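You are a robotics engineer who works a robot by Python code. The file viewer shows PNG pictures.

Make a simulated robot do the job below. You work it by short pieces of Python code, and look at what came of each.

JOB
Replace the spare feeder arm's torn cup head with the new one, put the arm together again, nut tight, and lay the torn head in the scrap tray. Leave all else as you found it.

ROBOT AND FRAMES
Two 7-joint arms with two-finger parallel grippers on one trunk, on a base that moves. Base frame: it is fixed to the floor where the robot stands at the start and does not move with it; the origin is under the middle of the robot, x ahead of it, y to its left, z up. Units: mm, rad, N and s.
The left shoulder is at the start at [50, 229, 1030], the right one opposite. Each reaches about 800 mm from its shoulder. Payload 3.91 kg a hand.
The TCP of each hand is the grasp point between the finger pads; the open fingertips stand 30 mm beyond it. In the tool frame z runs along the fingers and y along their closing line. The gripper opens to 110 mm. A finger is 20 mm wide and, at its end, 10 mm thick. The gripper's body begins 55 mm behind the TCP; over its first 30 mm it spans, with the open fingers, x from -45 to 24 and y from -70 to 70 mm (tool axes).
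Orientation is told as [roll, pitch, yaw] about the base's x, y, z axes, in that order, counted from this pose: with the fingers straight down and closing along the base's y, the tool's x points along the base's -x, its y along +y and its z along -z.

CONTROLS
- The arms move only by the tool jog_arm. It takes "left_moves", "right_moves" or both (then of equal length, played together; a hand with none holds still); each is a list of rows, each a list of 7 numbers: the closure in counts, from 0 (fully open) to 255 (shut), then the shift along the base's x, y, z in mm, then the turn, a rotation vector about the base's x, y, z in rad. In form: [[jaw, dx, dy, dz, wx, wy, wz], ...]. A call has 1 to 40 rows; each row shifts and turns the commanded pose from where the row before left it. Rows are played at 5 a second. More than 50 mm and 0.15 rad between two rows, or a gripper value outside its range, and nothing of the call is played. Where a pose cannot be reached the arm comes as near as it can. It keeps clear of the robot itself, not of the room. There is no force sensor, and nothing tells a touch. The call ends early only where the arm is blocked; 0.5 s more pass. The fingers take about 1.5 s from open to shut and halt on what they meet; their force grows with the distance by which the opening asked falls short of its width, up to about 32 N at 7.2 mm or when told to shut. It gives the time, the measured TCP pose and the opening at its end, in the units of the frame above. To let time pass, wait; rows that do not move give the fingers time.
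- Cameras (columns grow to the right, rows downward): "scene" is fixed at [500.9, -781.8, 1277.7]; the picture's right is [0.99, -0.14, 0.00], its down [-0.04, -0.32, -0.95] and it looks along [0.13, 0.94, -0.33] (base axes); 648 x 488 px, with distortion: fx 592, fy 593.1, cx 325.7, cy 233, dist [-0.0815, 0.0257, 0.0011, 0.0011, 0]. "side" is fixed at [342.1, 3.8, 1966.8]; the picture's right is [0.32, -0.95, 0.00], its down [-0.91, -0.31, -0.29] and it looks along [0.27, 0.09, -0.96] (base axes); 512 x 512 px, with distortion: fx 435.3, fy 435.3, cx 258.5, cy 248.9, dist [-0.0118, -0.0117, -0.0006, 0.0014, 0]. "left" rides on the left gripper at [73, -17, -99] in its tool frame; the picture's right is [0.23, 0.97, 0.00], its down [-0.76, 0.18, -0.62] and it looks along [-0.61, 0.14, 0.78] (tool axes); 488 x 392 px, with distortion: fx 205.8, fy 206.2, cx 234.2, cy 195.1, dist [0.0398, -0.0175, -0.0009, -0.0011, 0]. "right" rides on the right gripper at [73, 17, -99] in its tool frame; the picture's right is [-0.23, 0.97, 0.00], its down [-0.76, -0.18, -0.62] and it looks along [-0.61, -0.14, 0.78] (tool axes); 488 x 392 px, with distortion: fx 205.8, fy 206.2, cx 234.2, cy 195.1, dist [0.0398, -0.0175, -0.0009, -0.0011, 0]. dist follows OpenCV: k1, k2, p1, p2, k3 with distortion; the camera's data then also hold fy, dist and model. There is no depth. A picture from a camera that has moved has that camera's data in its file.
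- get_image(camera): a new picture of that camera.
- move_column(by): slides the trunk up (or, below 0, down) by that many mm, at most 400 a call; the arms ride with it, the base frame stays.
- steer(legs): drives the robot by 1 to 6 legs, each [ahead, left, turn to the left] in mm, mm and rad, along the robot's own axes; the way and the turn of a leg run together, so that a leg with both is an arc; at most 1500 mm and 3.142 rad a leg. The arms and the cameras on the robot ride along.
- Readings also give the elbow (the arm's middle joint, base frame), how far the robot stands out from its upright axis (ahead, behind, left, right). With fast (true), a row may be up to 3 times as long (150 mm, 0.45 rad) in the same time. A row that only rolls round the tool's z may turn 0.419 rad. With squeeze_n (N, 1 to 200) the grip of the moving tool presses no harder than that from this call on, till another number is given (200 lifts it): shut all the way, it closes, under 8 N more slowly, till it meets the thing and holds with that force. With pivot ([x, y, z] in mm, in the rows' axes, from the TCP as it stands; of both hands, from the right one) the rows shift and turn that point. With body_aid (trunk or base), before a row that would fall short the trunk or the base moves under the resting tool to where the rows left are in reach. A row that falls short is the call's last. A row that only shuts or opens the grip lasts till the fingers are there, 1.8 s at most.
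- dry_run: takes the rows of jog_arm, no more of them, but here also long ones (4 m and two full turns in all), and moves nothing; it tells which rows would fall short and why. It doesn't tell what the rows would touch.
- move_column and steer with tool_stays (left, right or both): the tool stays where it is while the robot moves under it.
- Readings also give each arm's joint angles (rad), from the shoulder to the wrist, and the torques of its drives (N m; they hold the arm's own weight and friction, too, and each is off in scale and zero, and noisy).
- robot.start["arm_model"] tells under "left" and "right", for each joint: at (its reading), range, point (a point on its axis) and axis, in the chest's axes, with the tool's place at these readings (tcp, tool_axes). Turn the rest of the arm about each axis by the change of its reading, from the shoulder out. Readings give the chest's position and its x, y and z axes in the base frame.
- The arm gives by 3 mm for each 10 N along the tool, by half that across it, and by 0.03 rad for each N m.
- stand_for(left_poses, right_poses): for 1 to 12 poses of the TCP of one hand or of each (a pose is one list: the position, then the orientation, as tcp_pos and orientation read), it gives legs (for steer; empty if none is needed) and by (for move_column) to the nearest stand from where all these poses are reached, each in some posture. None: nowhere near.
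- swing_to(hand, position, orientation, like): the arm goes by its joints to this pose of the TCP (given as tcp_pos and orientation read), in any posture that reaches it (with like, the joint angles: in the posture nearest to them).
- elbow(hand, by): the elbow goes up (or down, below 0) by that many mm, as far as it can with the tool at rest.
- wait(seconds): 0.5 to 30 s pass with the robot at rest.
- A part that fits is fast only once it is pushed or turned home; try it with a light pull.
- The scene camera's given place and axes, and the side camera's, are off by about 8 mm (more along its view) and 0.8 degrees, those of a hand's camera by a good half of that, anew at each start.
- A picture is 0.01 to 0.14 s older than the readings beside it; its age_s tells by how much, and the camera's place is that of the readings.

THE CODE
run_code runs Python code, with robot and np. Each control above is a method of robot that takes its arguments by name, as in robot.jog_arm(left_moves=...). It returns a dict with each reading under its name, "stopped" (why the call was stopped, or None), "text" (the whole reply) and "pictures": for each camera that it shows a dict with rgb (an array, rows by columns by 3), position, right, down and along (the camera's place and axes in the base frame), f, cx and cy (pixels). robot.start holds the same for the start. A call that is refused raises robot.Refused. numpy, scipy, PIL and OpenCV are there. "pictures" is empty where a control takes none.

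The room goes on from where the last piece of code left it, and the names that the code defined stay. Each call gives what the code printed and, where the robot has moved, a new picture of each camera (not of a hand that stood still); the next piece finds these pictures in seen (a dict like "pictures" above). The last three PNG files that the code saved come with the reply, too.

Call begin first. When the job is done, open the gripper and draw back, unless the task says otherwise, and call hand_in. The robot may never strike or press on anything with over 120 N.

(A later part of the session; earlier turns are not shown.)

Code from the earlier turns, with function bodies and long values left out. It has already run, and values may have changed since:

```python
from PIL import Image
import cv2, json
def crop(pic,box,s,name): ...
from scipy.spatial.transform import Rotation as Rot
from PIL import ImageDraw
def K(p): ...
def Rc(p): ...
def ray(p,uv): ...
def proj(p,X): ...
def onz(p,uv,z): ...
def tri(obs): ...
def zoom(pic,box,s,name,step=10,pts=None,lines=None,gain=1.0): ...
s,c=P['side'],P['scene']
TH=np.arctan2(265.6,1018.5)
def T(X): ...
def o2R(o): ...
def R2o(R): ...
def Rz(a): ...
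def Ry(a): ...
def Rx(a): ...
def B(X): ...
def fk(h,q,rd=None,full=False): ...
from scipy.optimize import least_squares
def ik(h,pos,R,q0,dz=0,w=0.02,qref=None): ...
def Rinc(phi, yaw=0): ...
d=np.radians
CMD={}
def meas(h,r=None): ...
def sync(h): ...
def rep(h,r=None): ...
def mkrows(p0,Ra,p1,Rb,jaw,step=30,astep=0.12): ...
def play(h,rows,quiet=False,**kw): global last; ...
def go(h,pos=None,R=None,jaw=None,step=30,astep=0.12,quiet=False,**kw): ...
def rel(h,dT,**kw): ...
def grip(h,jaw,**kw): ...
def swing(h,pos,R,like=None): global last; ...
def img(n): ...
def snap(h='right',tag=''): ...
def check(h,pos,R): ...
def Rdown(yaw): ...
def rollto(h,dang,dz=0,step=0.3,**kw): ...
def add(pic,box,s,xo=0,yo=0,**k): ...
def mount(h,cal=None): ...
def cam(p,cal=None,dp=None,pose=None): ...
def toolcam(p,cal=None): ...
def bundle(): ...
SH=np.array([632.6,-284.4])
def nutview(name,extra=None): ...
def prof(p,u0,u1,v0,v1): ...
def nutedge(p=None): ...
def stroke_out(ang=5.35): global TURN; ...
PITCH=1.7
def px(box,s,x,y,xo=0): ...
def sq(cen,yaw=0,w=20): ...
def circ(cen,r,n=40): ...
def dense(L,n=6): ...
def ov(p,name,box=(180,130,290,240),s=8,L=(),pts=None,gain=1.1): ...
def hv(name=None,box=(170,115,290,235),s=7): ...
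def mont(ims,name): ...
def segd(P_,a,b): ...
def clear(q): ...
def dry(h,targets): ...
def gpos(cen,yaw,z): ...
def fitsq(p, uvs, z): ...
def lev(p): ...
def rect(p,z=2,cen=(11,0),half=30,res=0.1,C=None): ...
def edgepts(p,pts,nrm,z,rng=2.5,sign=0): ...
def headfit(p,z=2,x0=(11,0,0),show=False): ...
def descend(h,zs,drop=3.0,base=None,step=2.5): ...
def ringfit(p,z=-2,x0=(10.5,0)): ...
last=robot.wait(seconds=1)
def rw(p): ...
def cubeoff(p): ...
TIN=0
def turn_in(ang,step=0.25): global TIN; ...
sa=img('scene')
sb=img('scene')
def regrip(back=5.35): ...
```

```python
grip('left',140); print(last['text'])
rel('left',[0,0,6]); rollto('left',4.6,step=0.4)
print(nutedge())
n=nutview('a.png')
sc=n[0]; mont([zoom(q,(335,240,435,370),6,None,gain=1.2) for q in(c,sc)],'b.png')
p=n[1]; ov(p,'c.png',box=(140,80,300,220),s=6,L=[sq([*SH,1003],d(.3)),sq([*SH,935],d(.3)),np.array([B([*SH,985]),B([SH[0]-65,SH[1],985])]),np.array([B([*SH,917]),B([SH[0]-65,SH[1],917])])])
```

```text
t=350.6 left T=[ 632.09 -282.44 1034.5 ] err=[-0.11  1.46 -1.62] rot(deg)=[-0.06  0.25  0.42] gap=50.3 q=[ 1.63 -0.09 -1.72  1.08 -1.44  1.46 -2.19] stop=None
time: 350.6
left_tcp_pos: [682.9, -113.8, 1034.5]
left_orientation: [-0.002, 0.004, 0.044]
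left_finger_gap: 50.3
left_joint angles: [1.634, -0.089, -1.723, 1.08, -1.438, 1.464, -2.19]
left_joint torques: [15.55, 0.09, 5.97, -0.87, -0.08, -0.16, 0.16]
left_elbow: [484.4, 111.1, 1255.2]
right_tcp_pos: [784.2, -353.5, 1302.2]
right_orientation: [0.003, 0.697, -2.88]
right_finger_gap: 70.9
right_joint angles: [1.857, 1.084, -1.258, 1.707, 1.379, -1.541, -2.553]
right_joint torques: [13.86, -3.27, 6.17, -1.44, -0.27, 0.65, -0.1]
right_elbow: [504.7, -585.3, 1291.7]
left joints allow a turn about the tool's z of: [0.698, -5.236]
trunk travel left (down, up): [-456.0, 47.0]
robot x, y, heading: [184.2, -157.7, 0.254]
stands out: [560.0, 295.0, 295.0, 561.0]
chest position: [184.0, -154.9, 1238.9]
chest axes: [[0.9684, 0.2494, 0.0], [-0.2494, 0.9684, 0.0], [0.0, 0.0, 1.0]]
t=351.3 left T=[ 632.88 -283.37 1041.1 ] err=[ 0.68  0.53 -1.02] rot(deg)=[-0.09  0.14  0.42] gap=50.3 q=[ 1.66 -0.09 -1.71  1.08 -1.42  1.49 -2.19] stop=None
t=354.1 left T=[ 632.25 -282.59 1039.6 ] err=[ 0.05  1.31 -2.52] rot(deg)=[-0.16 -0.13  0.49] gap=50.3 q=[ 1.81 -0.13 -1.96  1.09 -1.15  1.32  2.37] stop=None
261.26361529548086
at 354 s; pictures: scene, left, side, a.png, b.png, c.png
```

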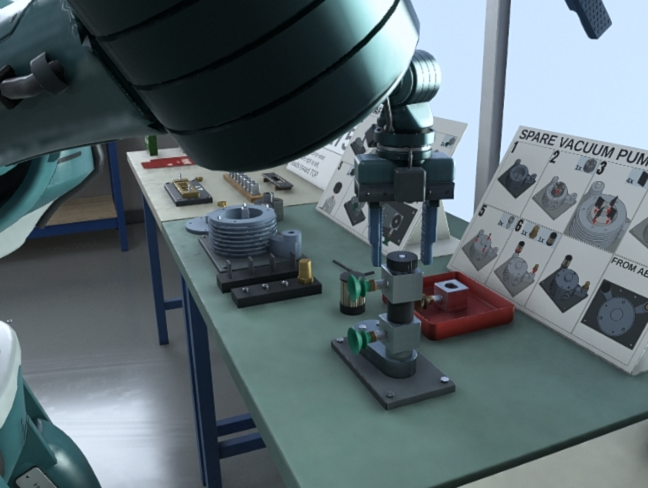

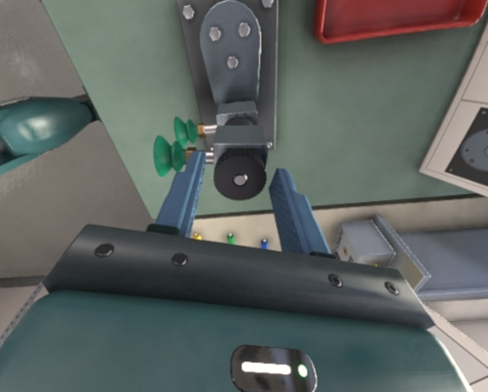

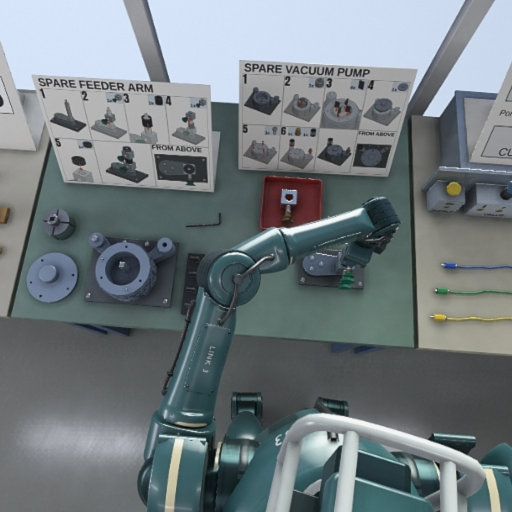

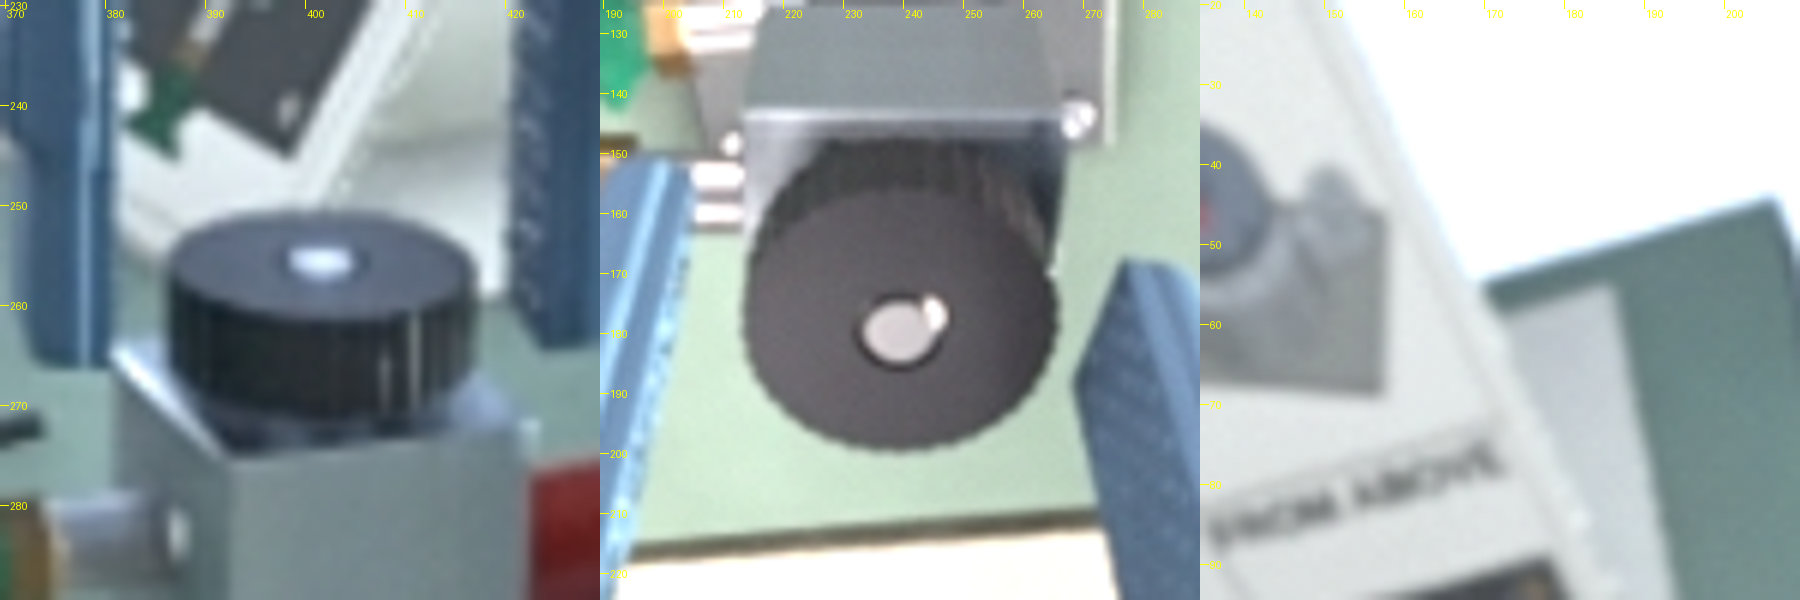

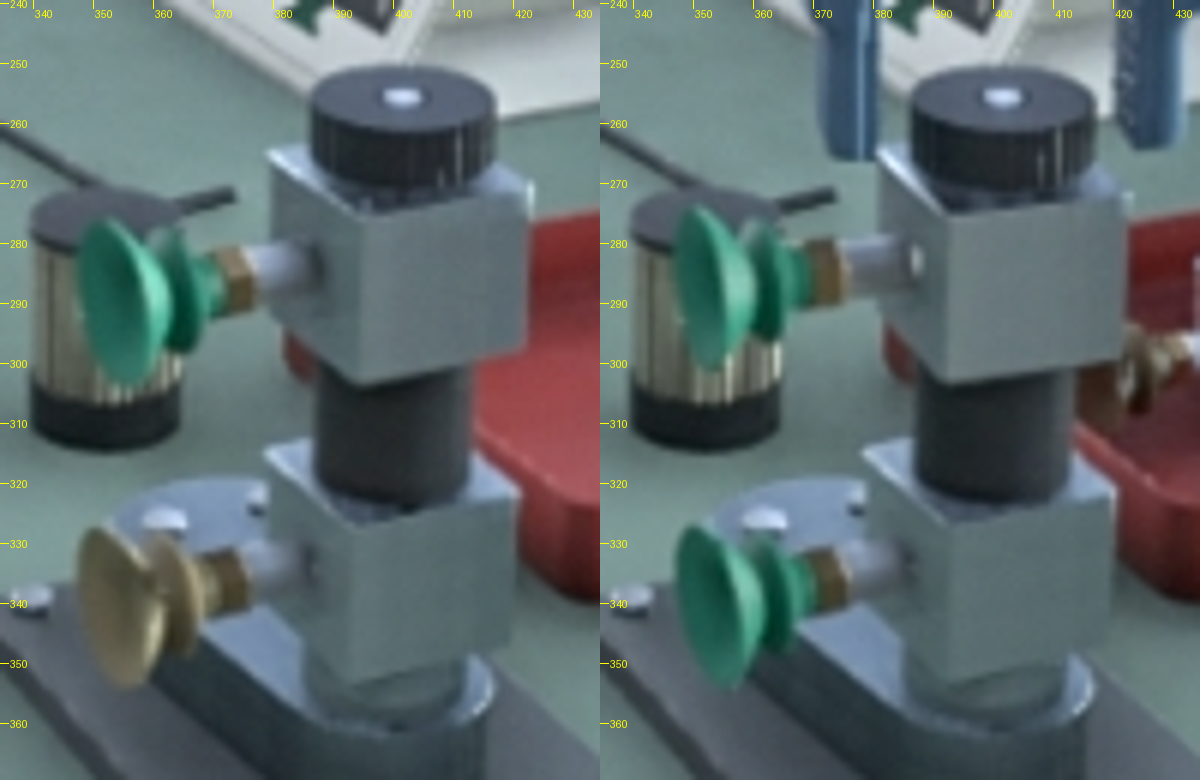

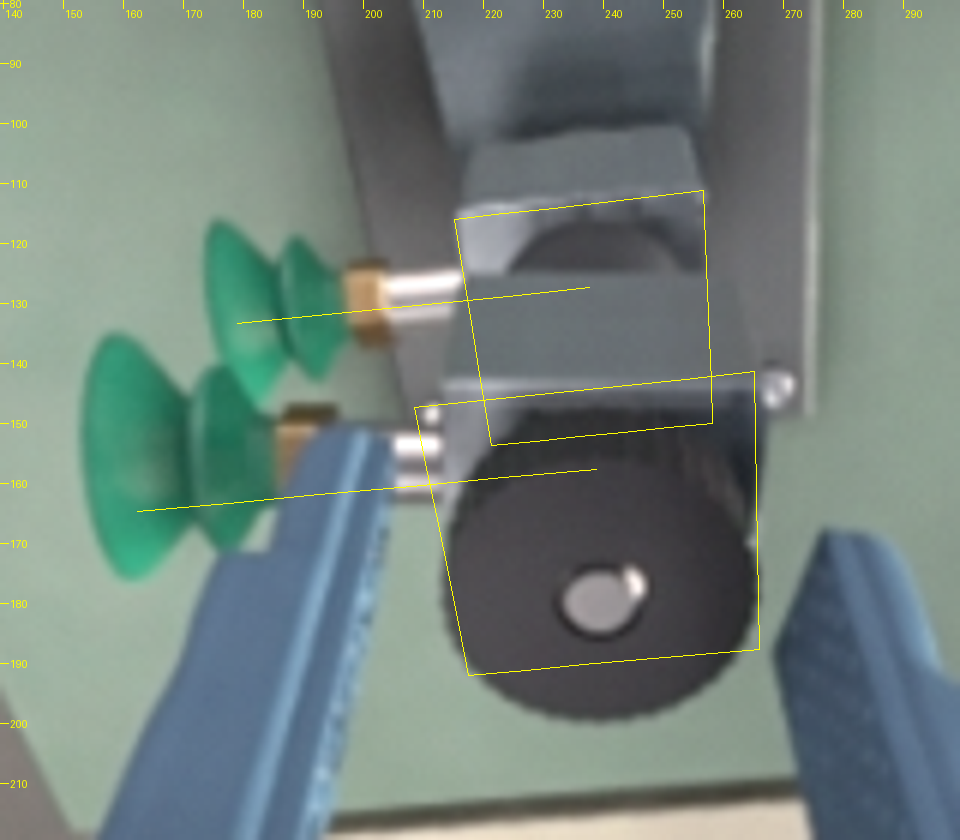

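```python
CMD['left']=(CMD['left'][0]+B([0.2,0.7,-1.7]),Rz(d(0.45))@CMD['left'][1])   # bookkeeping follows the readings
def yawT(R): return (R2o(R)[2]-TH)
y=yawT(CMD['left'][1])%(2*np.pi); print(np.degrees(y))
rollto('left',(np.pi+d(.3)-2.5)-y,step=0.4)
go('left',B([632.4,-284.3,1037.5]),step=3)
grip('left',255); n=nutview('a.png')
for k in range(5):
    rollto('left',0.5,dz=0.13,step=0.13,quiet=True); print(last['left_tcp_pos'][2],last['left_joint torques'])
grip('left',125)
p=snap('left'); ov(p,'c.png',box=(160,80,320,240),s=6,L=[sq([*SH,1003],d(.3)),sq([*SH,935],d(.3))])
print(np.degrees(yawT(meas('left')[1])))
```

```text
251.4967665962219
t=356.4 left T=[ 631.65 -282.53 1041.4 ] err=[-0.75  0.67  0.98] rot(deg)=[ 0.22 -0.19 -0.11] gap=50.3 q=[ 1.66 -0.09 -1.72  1.08 -1.42  1.48 -1.33] stop=None
t=357.0 left T=[ 631.82 -285.05 1039.  ] err=[-0.58 -0.75  1.5 ] rot(deg)=[ 0.15 -0.1   0.23] gap=50.3 q=[ 1.66 -0.1  -1.72  1.08 -1.42  1.48 -1.33] stop=None
t=357.8 left T=[ 632.01 -285.11 1039.  ] err=[-0.39 -0.81  1.5 ] rot(deg)=[ 0.15 -0.1   0.23] gap=37.1 q=[ 1.66 -0.1  -1.72  1.08 -1.42  1.48 -1.32] stop=None
1038.9 [16.09, 1.58, 5.06, -1.38, -0.13, 0.13, 0.48]
1038.9 [14.48, 0.58, 4.8, -0.69, 0.26, 0.34, 0.31]
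1039.0 [14.56, 1.69, 4.1, -0.82, 0.07, 0.62, 0.26]
1039.1 [14.19, 0.67, 4.78, -0.85, 0.42, 0.44, 0.19]
1039.8 [14.51, 0.83, 4.51, -0.91, 0.36, 0.48, 0.18]
t=364.0 left T=[ 631.54 -283.33 1038.  ] err=[-0.86  0.97 -0.15] rot(deg)=[ 0.06  0.06 -0.16] gap=56.4 q=[ 1.74 -0.11 -1.85  1.08 -1.28  1.4   1.15] stop=None
-179.85686392494597
at 364 s; pictures: scene, left, side, a.png, c.png
```

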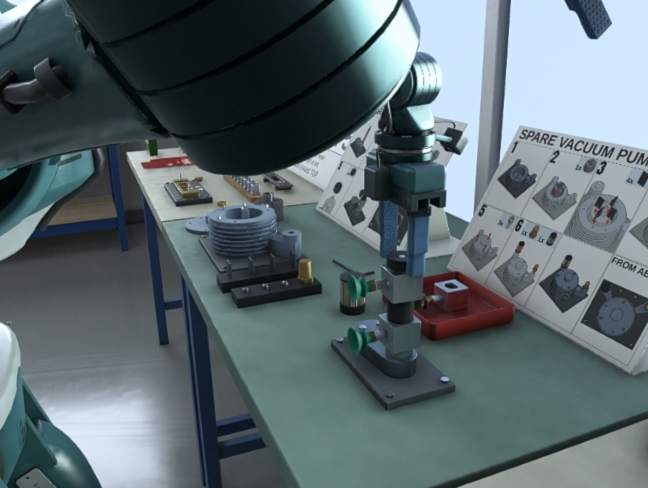

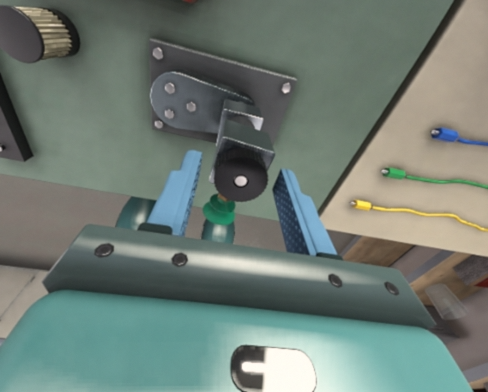

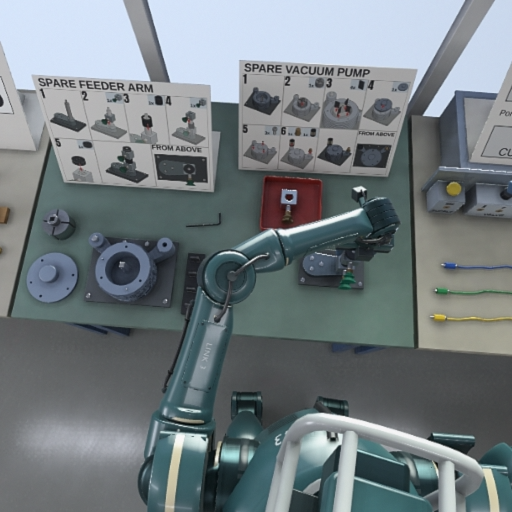

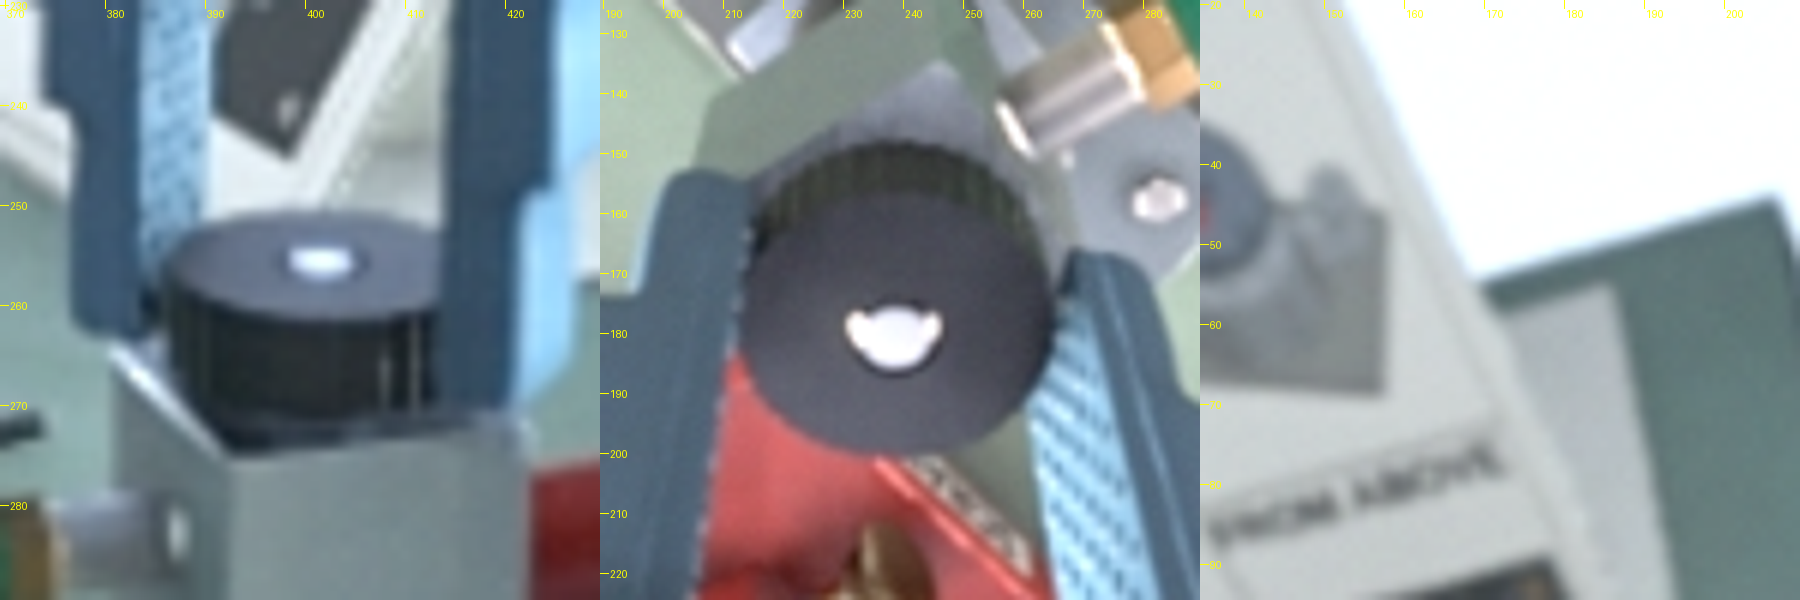

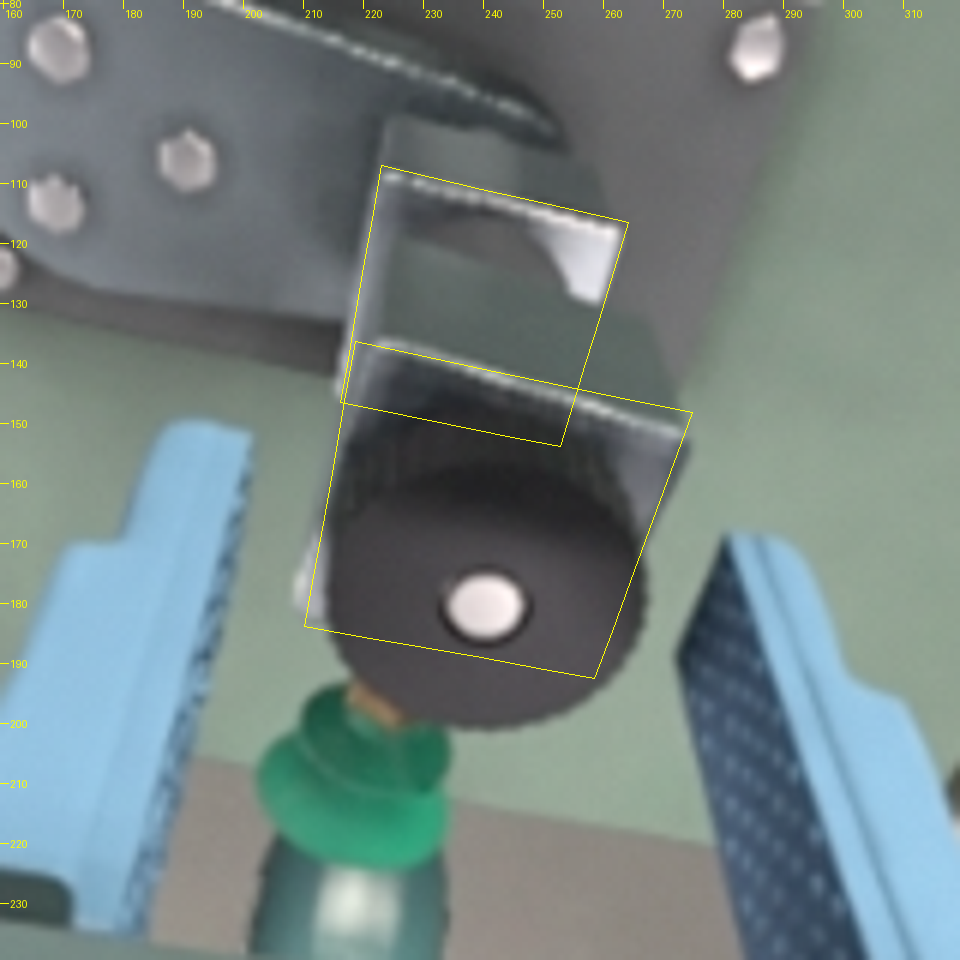

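```python
grip('left',110)
go('left',B([632.6,-284.4,1018]),step=6)
grip('left',255,squeeze_n=15)
last=robot.wait(seconds=0.5); rep('left')
grip('left',115,squeeze_n=200)
go('left',B([632.6,-284.4,1045]),step=9)
p=snap('left'); ov(p,'c.png',box=(160,80,320,240),s=6,L=[sq([*SH,1003],d(.3)),sq([*SH,935],d(.3))])
rollto('left',1.45,step=0.4)
sc=img('scene'); print(nutedge(sc)); mont([zoom(q,(335,240,435,370),6,None,gain=1.2) for q in(c,sc)],'b.png')
```

```text
t=364.6 left T=[ 631.64 -283.36 1038.  ] err=[-0.76  0.94 -0.15] rot(deg)=[ 0.06  0.06 -0.16] gap=62.1 q=[ 1.74 -0.11 -1.85  1.08 -1.28  1.4   1.15] stop=None
t=365.9 left T=[ 630.95 -284.42 1018.  ] err=[-1.65 -0.02  0.  ] rot(deg)=[-0.06  0.06 -0.16] gap=62.1 q=[ 1.7  -0.12 -1.88  1.07 -1.3   1.35  1.15] stop=None
t=367.5 left T=[ 630.88 -284.29 1018.1 ] err=[-1.72  0.11  0.1 ] rot(deg)=[ 0.06  0.06 -0.16] gap=39.9 q=[ 1.7  -0.12 -1.88  1.07 -1.3   1.36  1.15] stop=None
t=368.0 left T=[ 630.88 -284.29 1018.2 ] err=[-1.72  0.11  0.2 ] rot(deg)=[ 0.06  0.06 -0.16] gap=39.9 q=[ 1.7  -0.12 -1.88  1.07 -1.3   1.36  1.15] stop=None
t=368.8 left T=[ 630.88 -284.29 1018.2 ] err=[-1.72  0.11  0.2 ] rot(deg)=[ 0.06  0.06 -0.16] gap=60.4 q=[ 1.7  -0.12 -1.88  1.07 -1.3   1.36  1.15] stop=None
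t=369.9 left T=[ 632.27 -283.31 1044.5 ] err=[-0.33  1.09 -0.5 ] rot(deg)=[-0.06  0.06 -0.16] gap=60.4 q=[ 1.74 -0.11 -1.85  1.07 -1.27  1.4   1.14] stop=None
t=371.1 left T=[ 632.27 -283.73 1044.5 ] err=[-0.33  0.67 -0.5 ] rot(deg)=[-0.06 -0.05  0.42] gap=60.4 q=[ 1.8  -0.13 -1.95  1.08 -1.17  1.33  2.58] stop=None
260.9466019417476
at 371 s; pictures: scene, left, side, c.png, b.png
```

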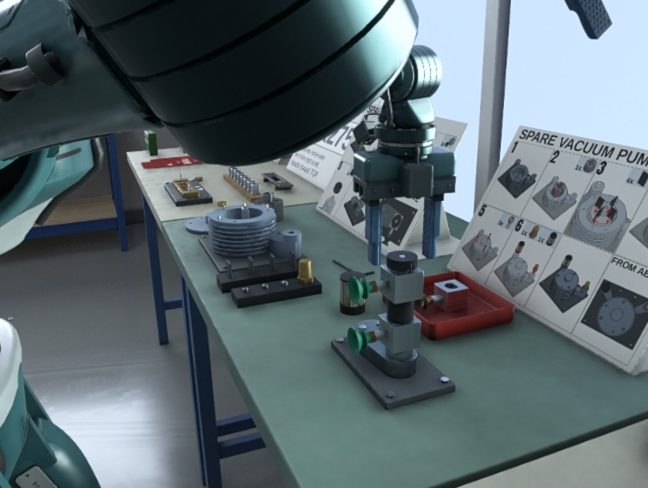

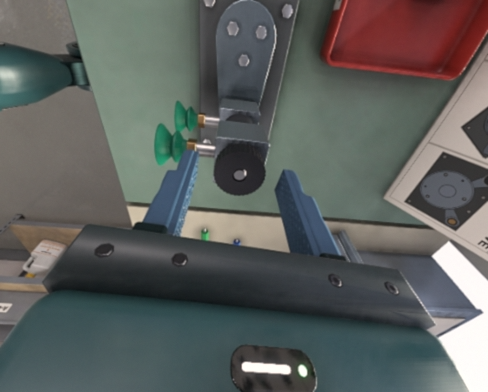

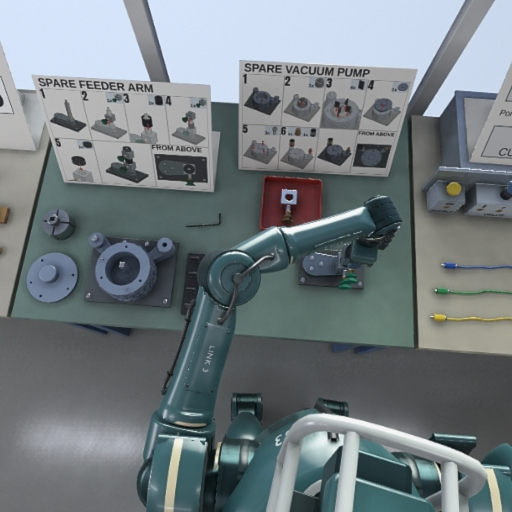

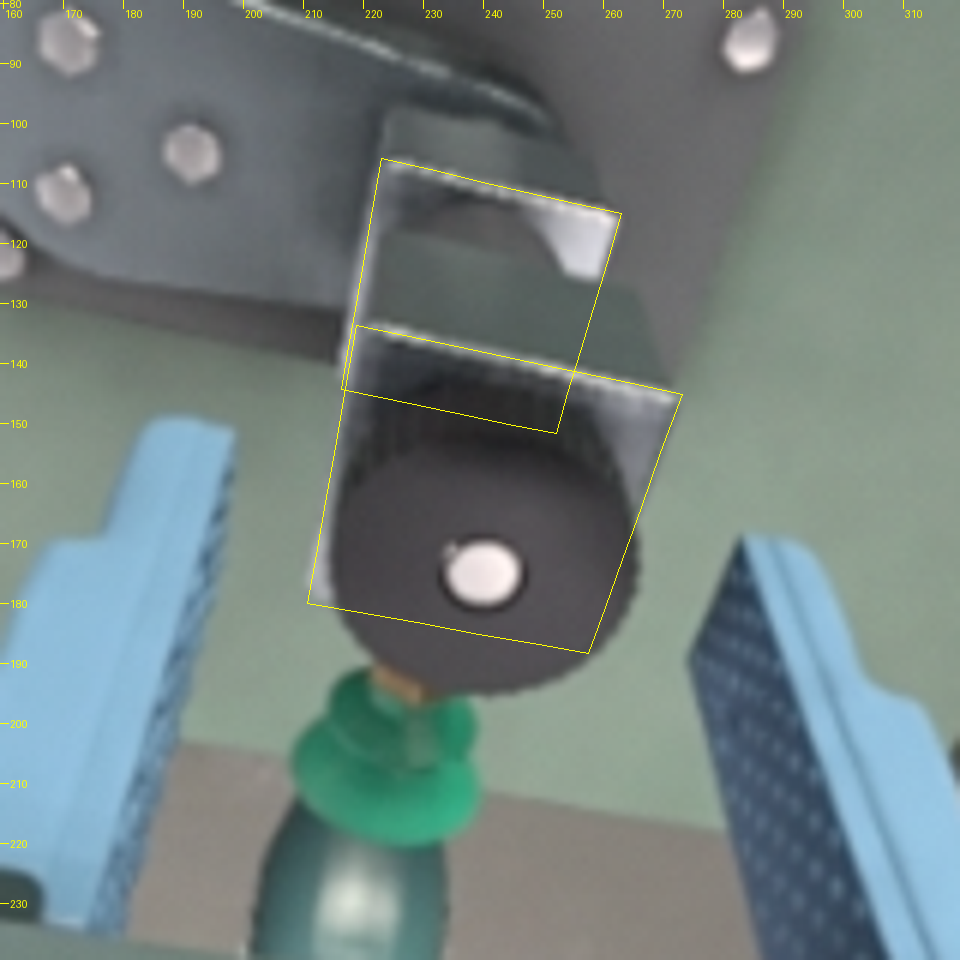

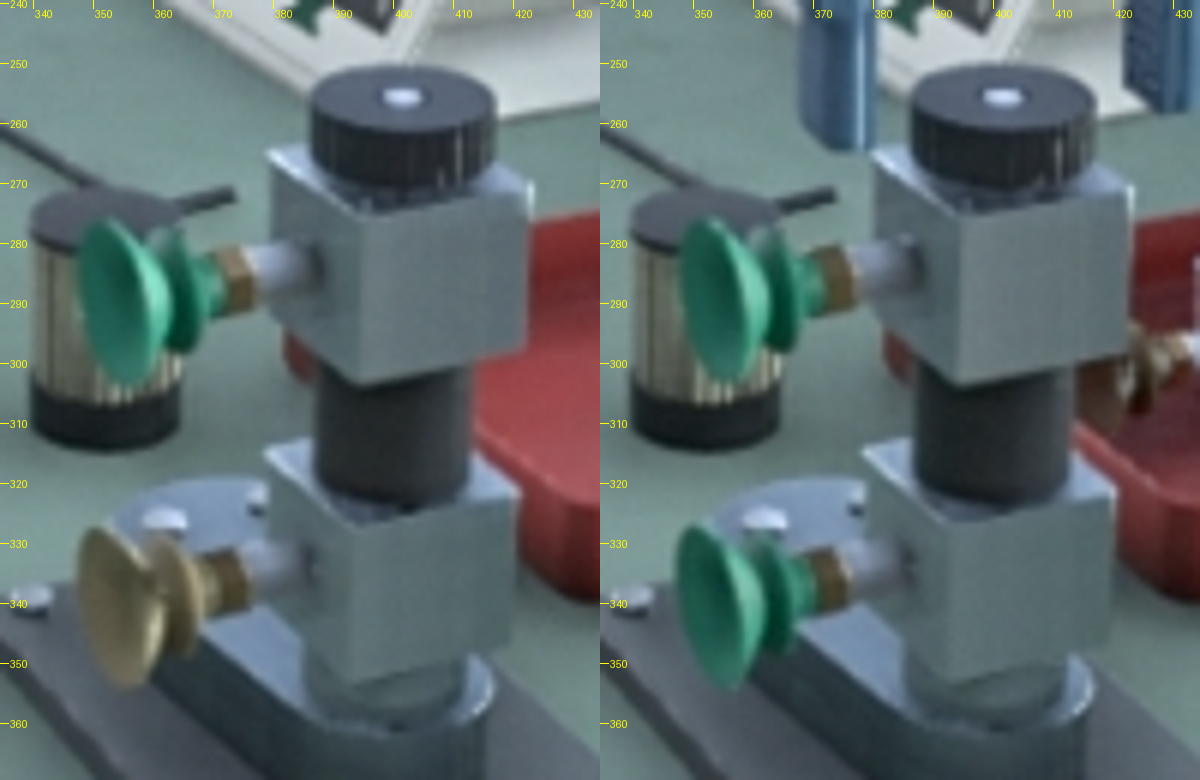

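```python
go('left',B([632.6,-284.4,1038.3]),step=3)
grip('left',255)
TIN=4.19*2*np.pi-2.5
for k in range(3): turn_in(0.5,step=0.13)
for k in range(10):
    turn_in(0.2,step=0.07)
    if last['left_joint torques'][6]<-0.45: break
n=nutview('a.png')
```

```text
t=371.9 left T=[ 632.55 -284.21 1038.  ] err=[-0.05  0.19 -0.3 ] rot(deg)=[-0.12 -0.04  0.13] gap=60.4 q=[ 1.79 -0.13 -1.96  1.08 -1.17  1.32  2.58] stop=None
t=372.7 left T=[ 632.26 -284.14 1037.9 ] err=[-0.34  0.26 -0.4 ] rot(deg)=[0.01 0.06 0.24] gap=37.1 q=[ 1.79 -0.13 -1.95  1.08 -1.17  1.32  2.58] stop=None
in 3.87 z 1037.8 cmd 1038.2 lag 0.002 gap 37.1 q7 2.087 [15.26, 0.28, 6.43, -1.74, 0.29, -0.29, 0.05]
in 3.95 z 1037.7 cmd 1038.0 lag -0.002 gap 37.1 q7 1.592 [14.99, 0.66, 5.91, -1.9, 0.13, 0.14, 0.06]
in 4.03 z 1038.8 cmd 1037.9 lag 0.009 gap 37.1 q7 1.112 [14.78, 0.29, 5.32, -0.69, 0.04, 0.35, -0.09]
in 4.06 z 1038.7 cmd 1037.8 lag 0.013 gap 37.1 q7 0.916 [15.17, 0.5, 5.74, -0.75, 0.2, 0.44, -0.15]
in 4.09 z 1038.7 cmd 1037.8 lag 0.01 gap 37.1 q7 0.717 [14.79, 0.97, 5.8, 0.11, 0.16, 0.3, -0.23]
in 4.13 z 1038.7 cmd 1037.7 lag 0.013 gap 37.1 q7 0.524 [15.49, 0.68, 6.67, -0.33, 0.2, 0.18, -0.25]
in 4.16 z 1038.6 cmd 1037.7 lag 0.013 gap 37.1 q7 0.319 [16.62, 0.68, 6.44, -0.53, 0.08, 0.27, -0.35]
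in 4.19 z 1038.5 cmd 1037.6 lag 0.012 gap 37.1 q7 0.122 [15.92, 1.11, 6.69, 0.05, 0.14, 0.33, -0.36]
in 4.22 z 1037.1 cmd 1037.6 lag 0.01 gap 37.5 q7 -0.082 [17.37, 0.07, 6.83, -0.92, -0.22, -0.31, -0.25]
in 4.25 z 1038.4 cmd 1037.5 lag 0.002 gap 36.8 q7 -0.286 [15.76, 0.38, 6.13, -1.24, -0.1, -0.1, -0.1]
in 4.29 z 1038.5 cmd 1037.5 lag 0.018 gap 36.2 q7 -0.471 [15.65, 0.39, 6.08, -0.58, -0.27, -0.05, -0.48]
at 384 s; pictures: scene, left, side, a.png
```

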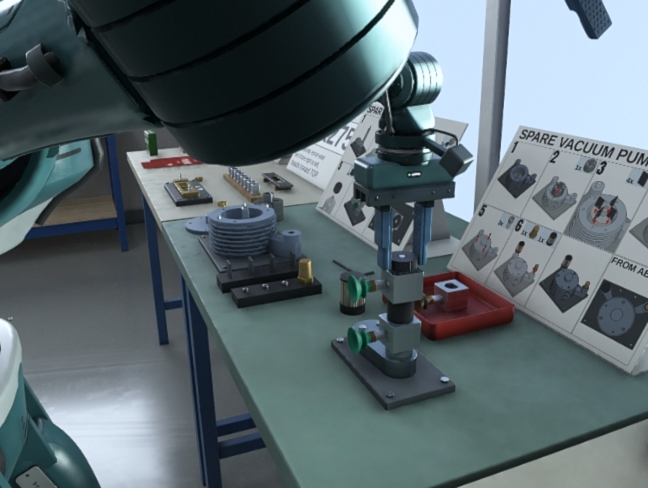

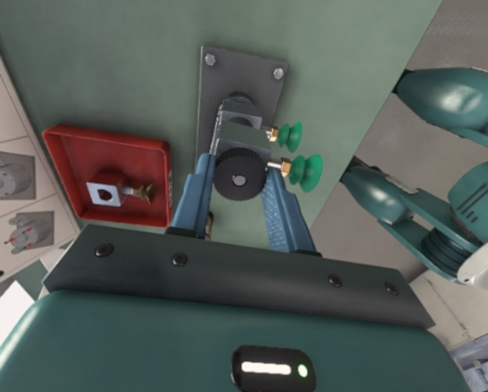

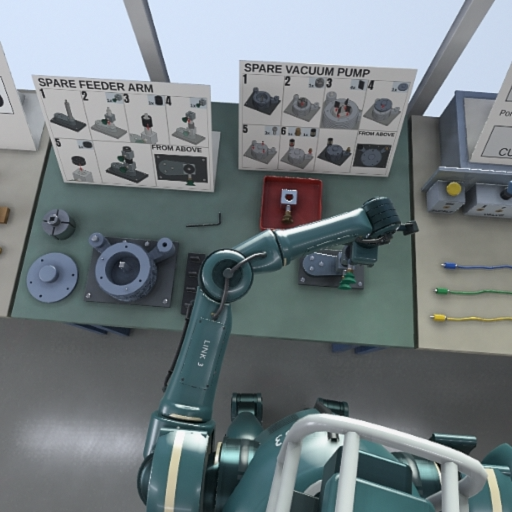

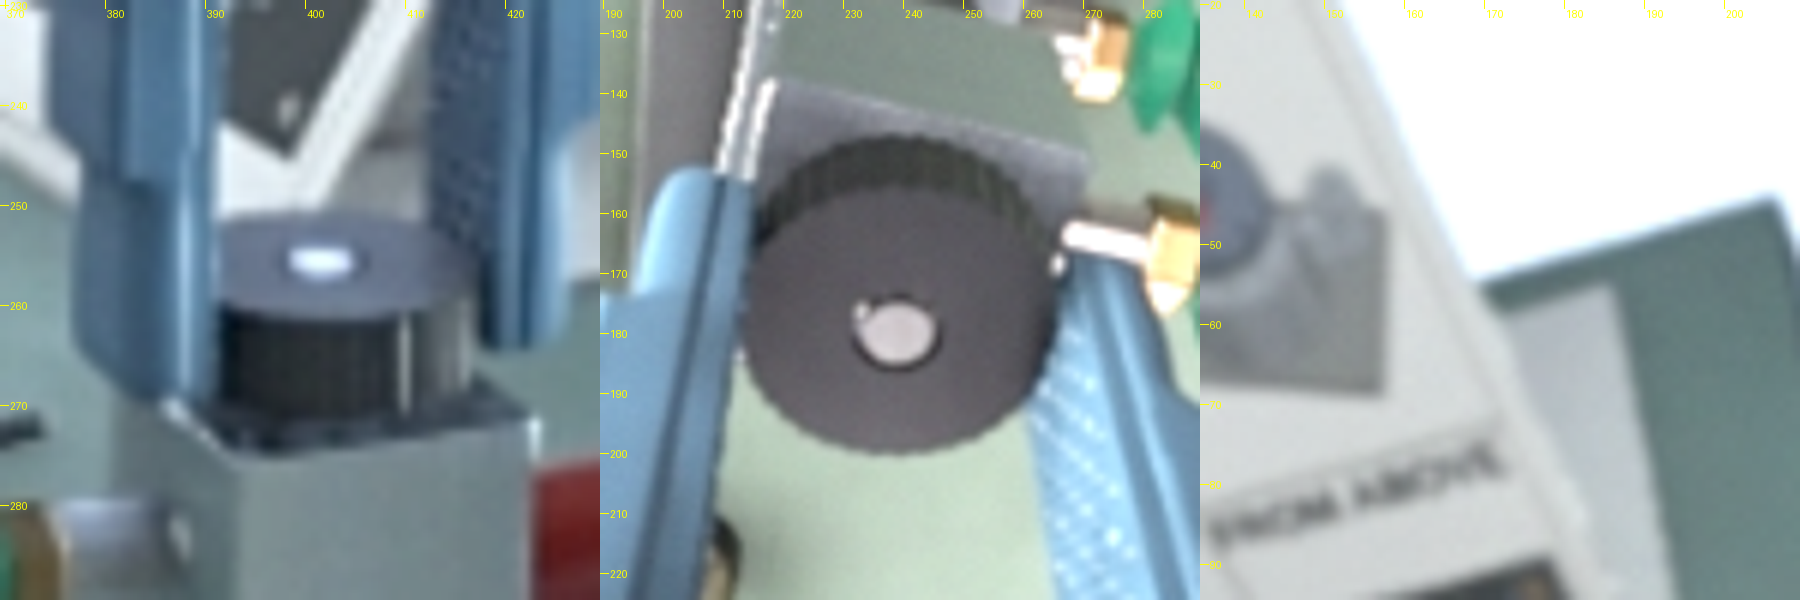

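```python
for k in range(6):
    turn_in(0.1,step=0.05)
    if last['left_joint torques'][6]<-0.8: break
grip('left',120)
go('left',B([632.6,-284.4,1045]),step=4)
y=yawT(CMD['left'][1])%(2*np.pi); print(np.degrees(y))
rollto('left',np.pi+d(.3)-y,step=0.4)
p=snap('left'); ov(p,'c.png',box=(160,80,320,240),s=6,L=[sq([*SH,1003],d(.3)),sq([*SH,935],d(.3))])
im=Image.fromarray(rect(p,z=1003,cen=SH,half=35,C=cam(p))); dd=ImageDraw.Draw(im); dd.rectangle([150,150,550,550],outline=(255,255,0)); im.save('a.png')
```

```text
in 4.3 z 1036.7 cmd 1037.4 lag 0.013 gap 36.2 q7 -0.572 [15.37, 1.58, 5.65, -1.08, -0.37, 0.2, -0.46]
in 4.32 z 1036.7 cmd 1037.4 lag 0.019 gap 36.1 q7 -0.668 [15.52, 0.71, 5.71, -0.12, -0.31, -0.23, -0.51]
in 4.33 z 1036.6 cmd 1037.4 lag 0.016 gap 36.1 q7 -0.771 [17.25, 0.56, 6.41, -0.34, -0.31, -0.29, -0.35]
in 4.35 z 1036.7 cmd 1037.4 lag 0.025 gap 36.2 q7 -0.862 [17.58, 0.12, 7.35, -0.52, -0.3, -0.24, -0.6]
in 4.37 z 1036.6 cmd 1037.3 lag 0.022 gap 36.2 q7 -0.965 [17.81, 0.38, 6.91, -0.13, -0.27, -0.44, -0.54]
in 4.38 z 1036.6 cmd 1037.3 lag 0.025 gap 36.2 q7 -1.061 [17.47, 0.03, 7.12, -0.66, -0.3, -0.27, -0.67]
t=389.6 left T=[ 632.69 -284.87 1038.  ] err=[ 0.09 -0.47  0.7 ] rot(deg)=[0.28 0.07 0.  ] gap=58.1 q=[ 1.65 -0.1  -1.72  1.07 -1.42  1.47 -1.09] stop=None
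t=390.4 left T=[ 632.45 -282.64 1045.4 ] err=[-0.15  1.76  0.4 ] rot(deg)=[0.28 0.07 0.  ] gap=58.1 q=[ 1.67 -0.09 -1.72  1.07 -1.41  1.48 -1.09] stop=None
51.3844960955649
t=392.2 left T=[ 632.32 -283.12 1045.7 ] err=[-0.28  1.28  0.7 ] rot(deg)=[-0.23  0.06  0.02] gap=58.1 q=[ 1.75 -0.11 -1.84  1.07 -1.28  1.41  1.15] stop=None
at 392 s; pictures: scene, left, side, c.png, a.png
```

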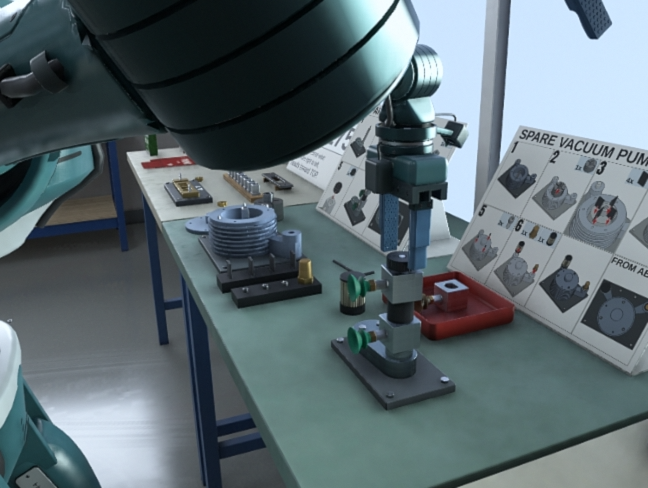

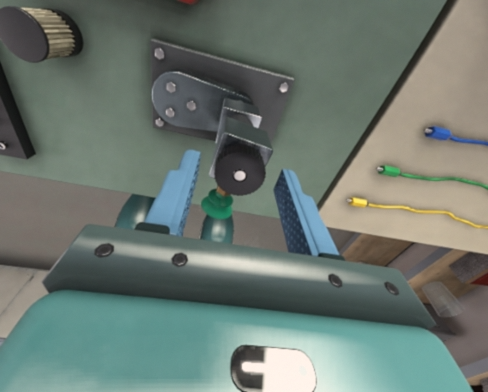

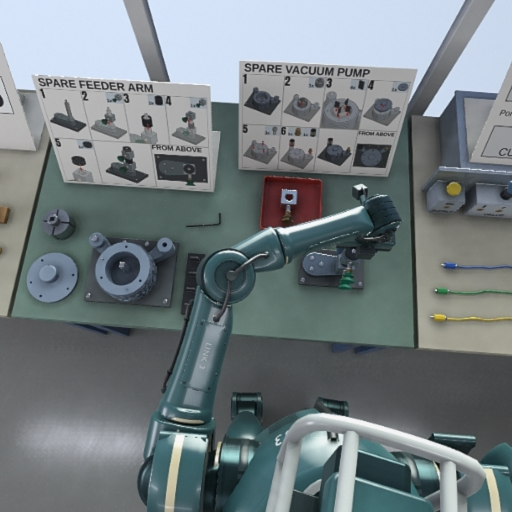

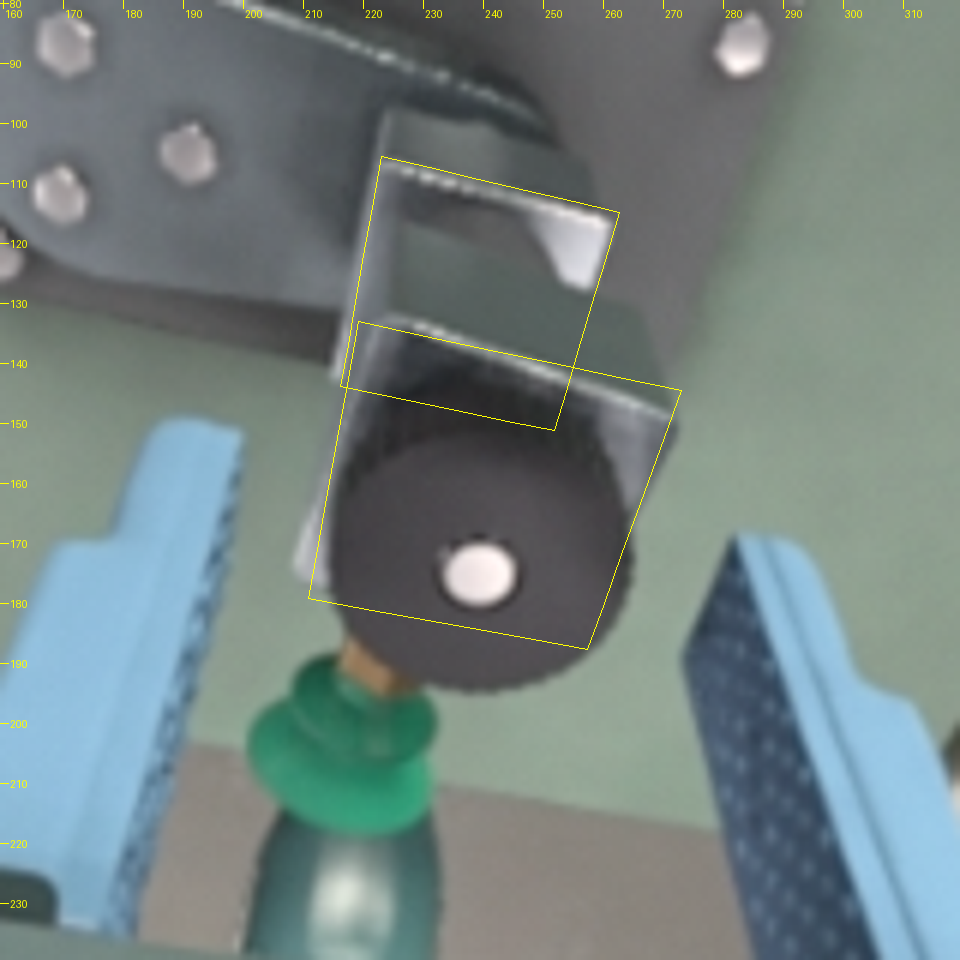

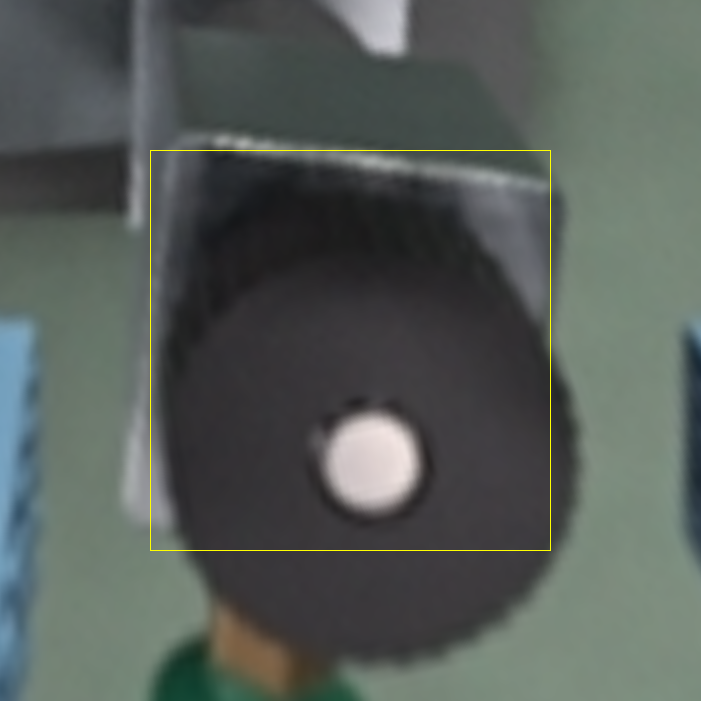

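```python
grip('left',105)
go('left',B([632.8,-284.4,1016]),step=7)
grip('left',255)
last=robot.wait(seconds=1); rep('left'); print(last['left_joint torques'])
p=snap('left')
im=Image.fromarray(rect(p,z=1003,cen=SH,half=35,C=cam(p))); dd=ImageDraw.Draw(im); dd.rectangle([150,150,550,550],outline=(255,255,0)); im.save('a.png')
```

```text
t=392.5 left T=[ 632.32 -283.12 1045.7 ] err=[-0.28  1.28  0.7 ] rot(deg)=[-0.23  0.06  0.13] gap=64.2 q=[ 1.75 -0.11 -1.84  1.07 -1.28  1.41  1.15] stop=None
t=394.0 left T=[ 632.9  -285.65 1016.4 ] err=[ 0.1  -1.25  0.4 ] rot(deg)=[-0.23  0.06  0.02] gap=64.2 q=[ 1.7  -0.12 -1.87  1.07 -1.31  1.36  1.15] stop=None
t=395.1 left T=[ 633.02 -285.58 1016.4 ] err=[ 0.22 -1.18  0.4 ] rot(deg)=[-0.06 -0.11 -0.39] gap=41.8 q=[ 1.7  -0.12 -1.87  1.07 -1.31  1.36  1.14] stop=None
t=396.1 left T=[ 633.02 -285.58 1016.4 ] err=[ 0.22 -1.18  0.4 ] rot(deg)=[-0.11 -0.   -0.21] gap=41.2 q=[ 1.7  -0.12 -1.87  1.07 -1.31  1.36  1.14] stop=None
[15.32, 1.08, 5.45, -1.35, 0.09, -0.04, 0.42]
at 396 s; pictures: scene, left, side, a.png
```

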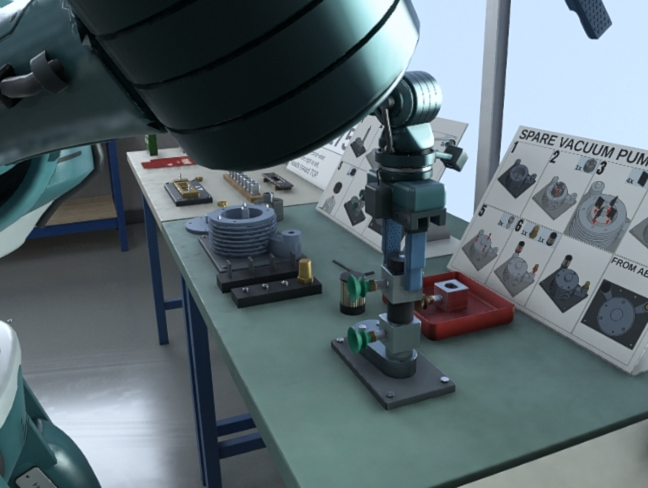

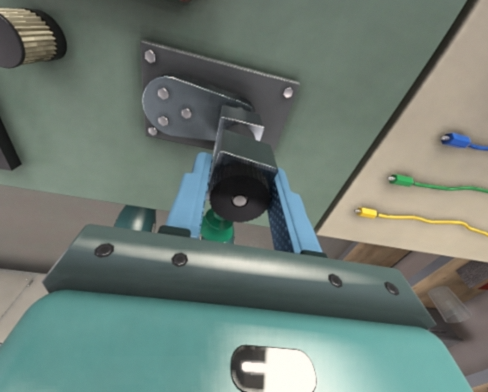

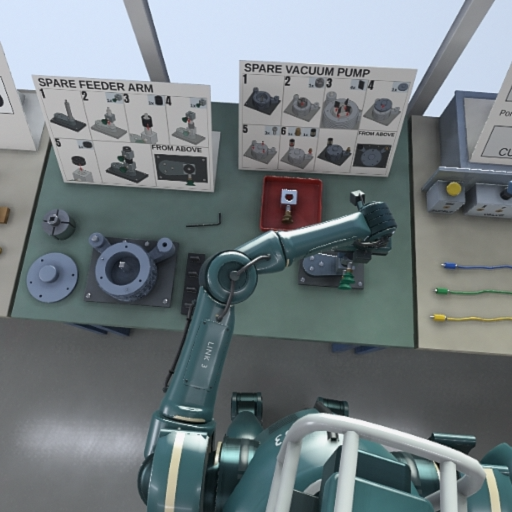

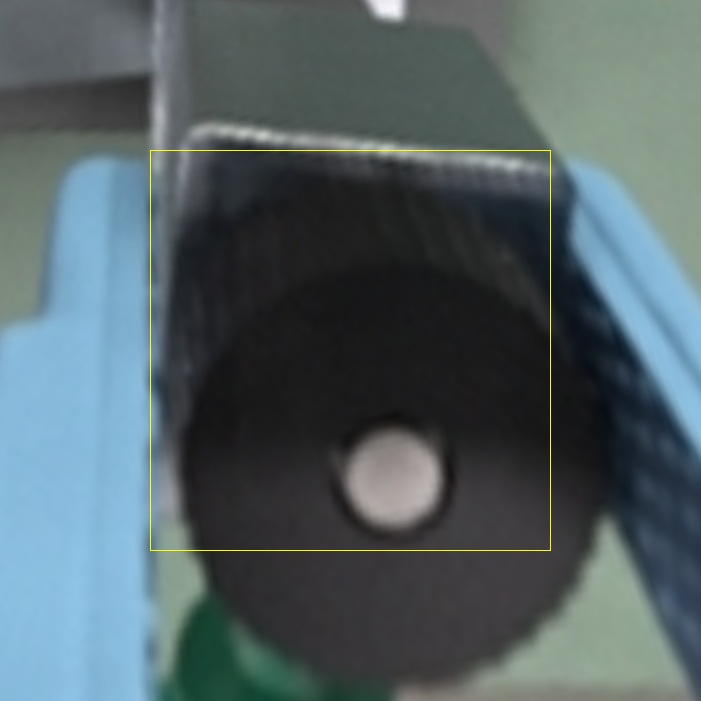

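```python
def headang(p,z=1003):
    a=cv2.GaussianBlur(rect(p,z=z,cen=SH,half=35,C=cam(p)).astype(np.float32).mean(2),(0,0),3)
    xs=np.arange(230,500,10); ys=np.array([100+a[100:205,x].argmax() for x in xs])
    f=least_squares(lambda k:k[0]+k[1]*(xs-350)-ys,[150,0],loss='soft_l1').x
    return round(-np.degrees(np.arctan(f[1])),1)
print(headang(p))
for k in range(5):
    rollto('left',d(2),step=0.02,quiet=True); p=snap('left'); a=headang(p); print('hand',np.degrees(yawT(meas('left')[1])%(2*np.pi)).round(1),'head',a,last['left_finger_gap'],last['left_joint torques'])
    if a>-1.0 or last['left_joint torques'][6]>1.2: break
im=Image.fromarray(rect(p,z=1003,cen=SH,half=35,C=cam(p))); dd=ImageDraw.Draw(im); dd.rectangle([150,150,550,550],outline=(255,255,0)); im.save('a.png')
```

```text
-6.5
hand 180.5 head -5.9 41.2 [16.27, 0.76, 5.21, -1.93, 0.3, -0.15, 0.96]
hand 182.1 head -4.8 41.7 [15.54, 1.91, 5.79, -1.54, 0.58, -0.13, 1.26]
at 397 s; pictures: scene, side, a.png
```

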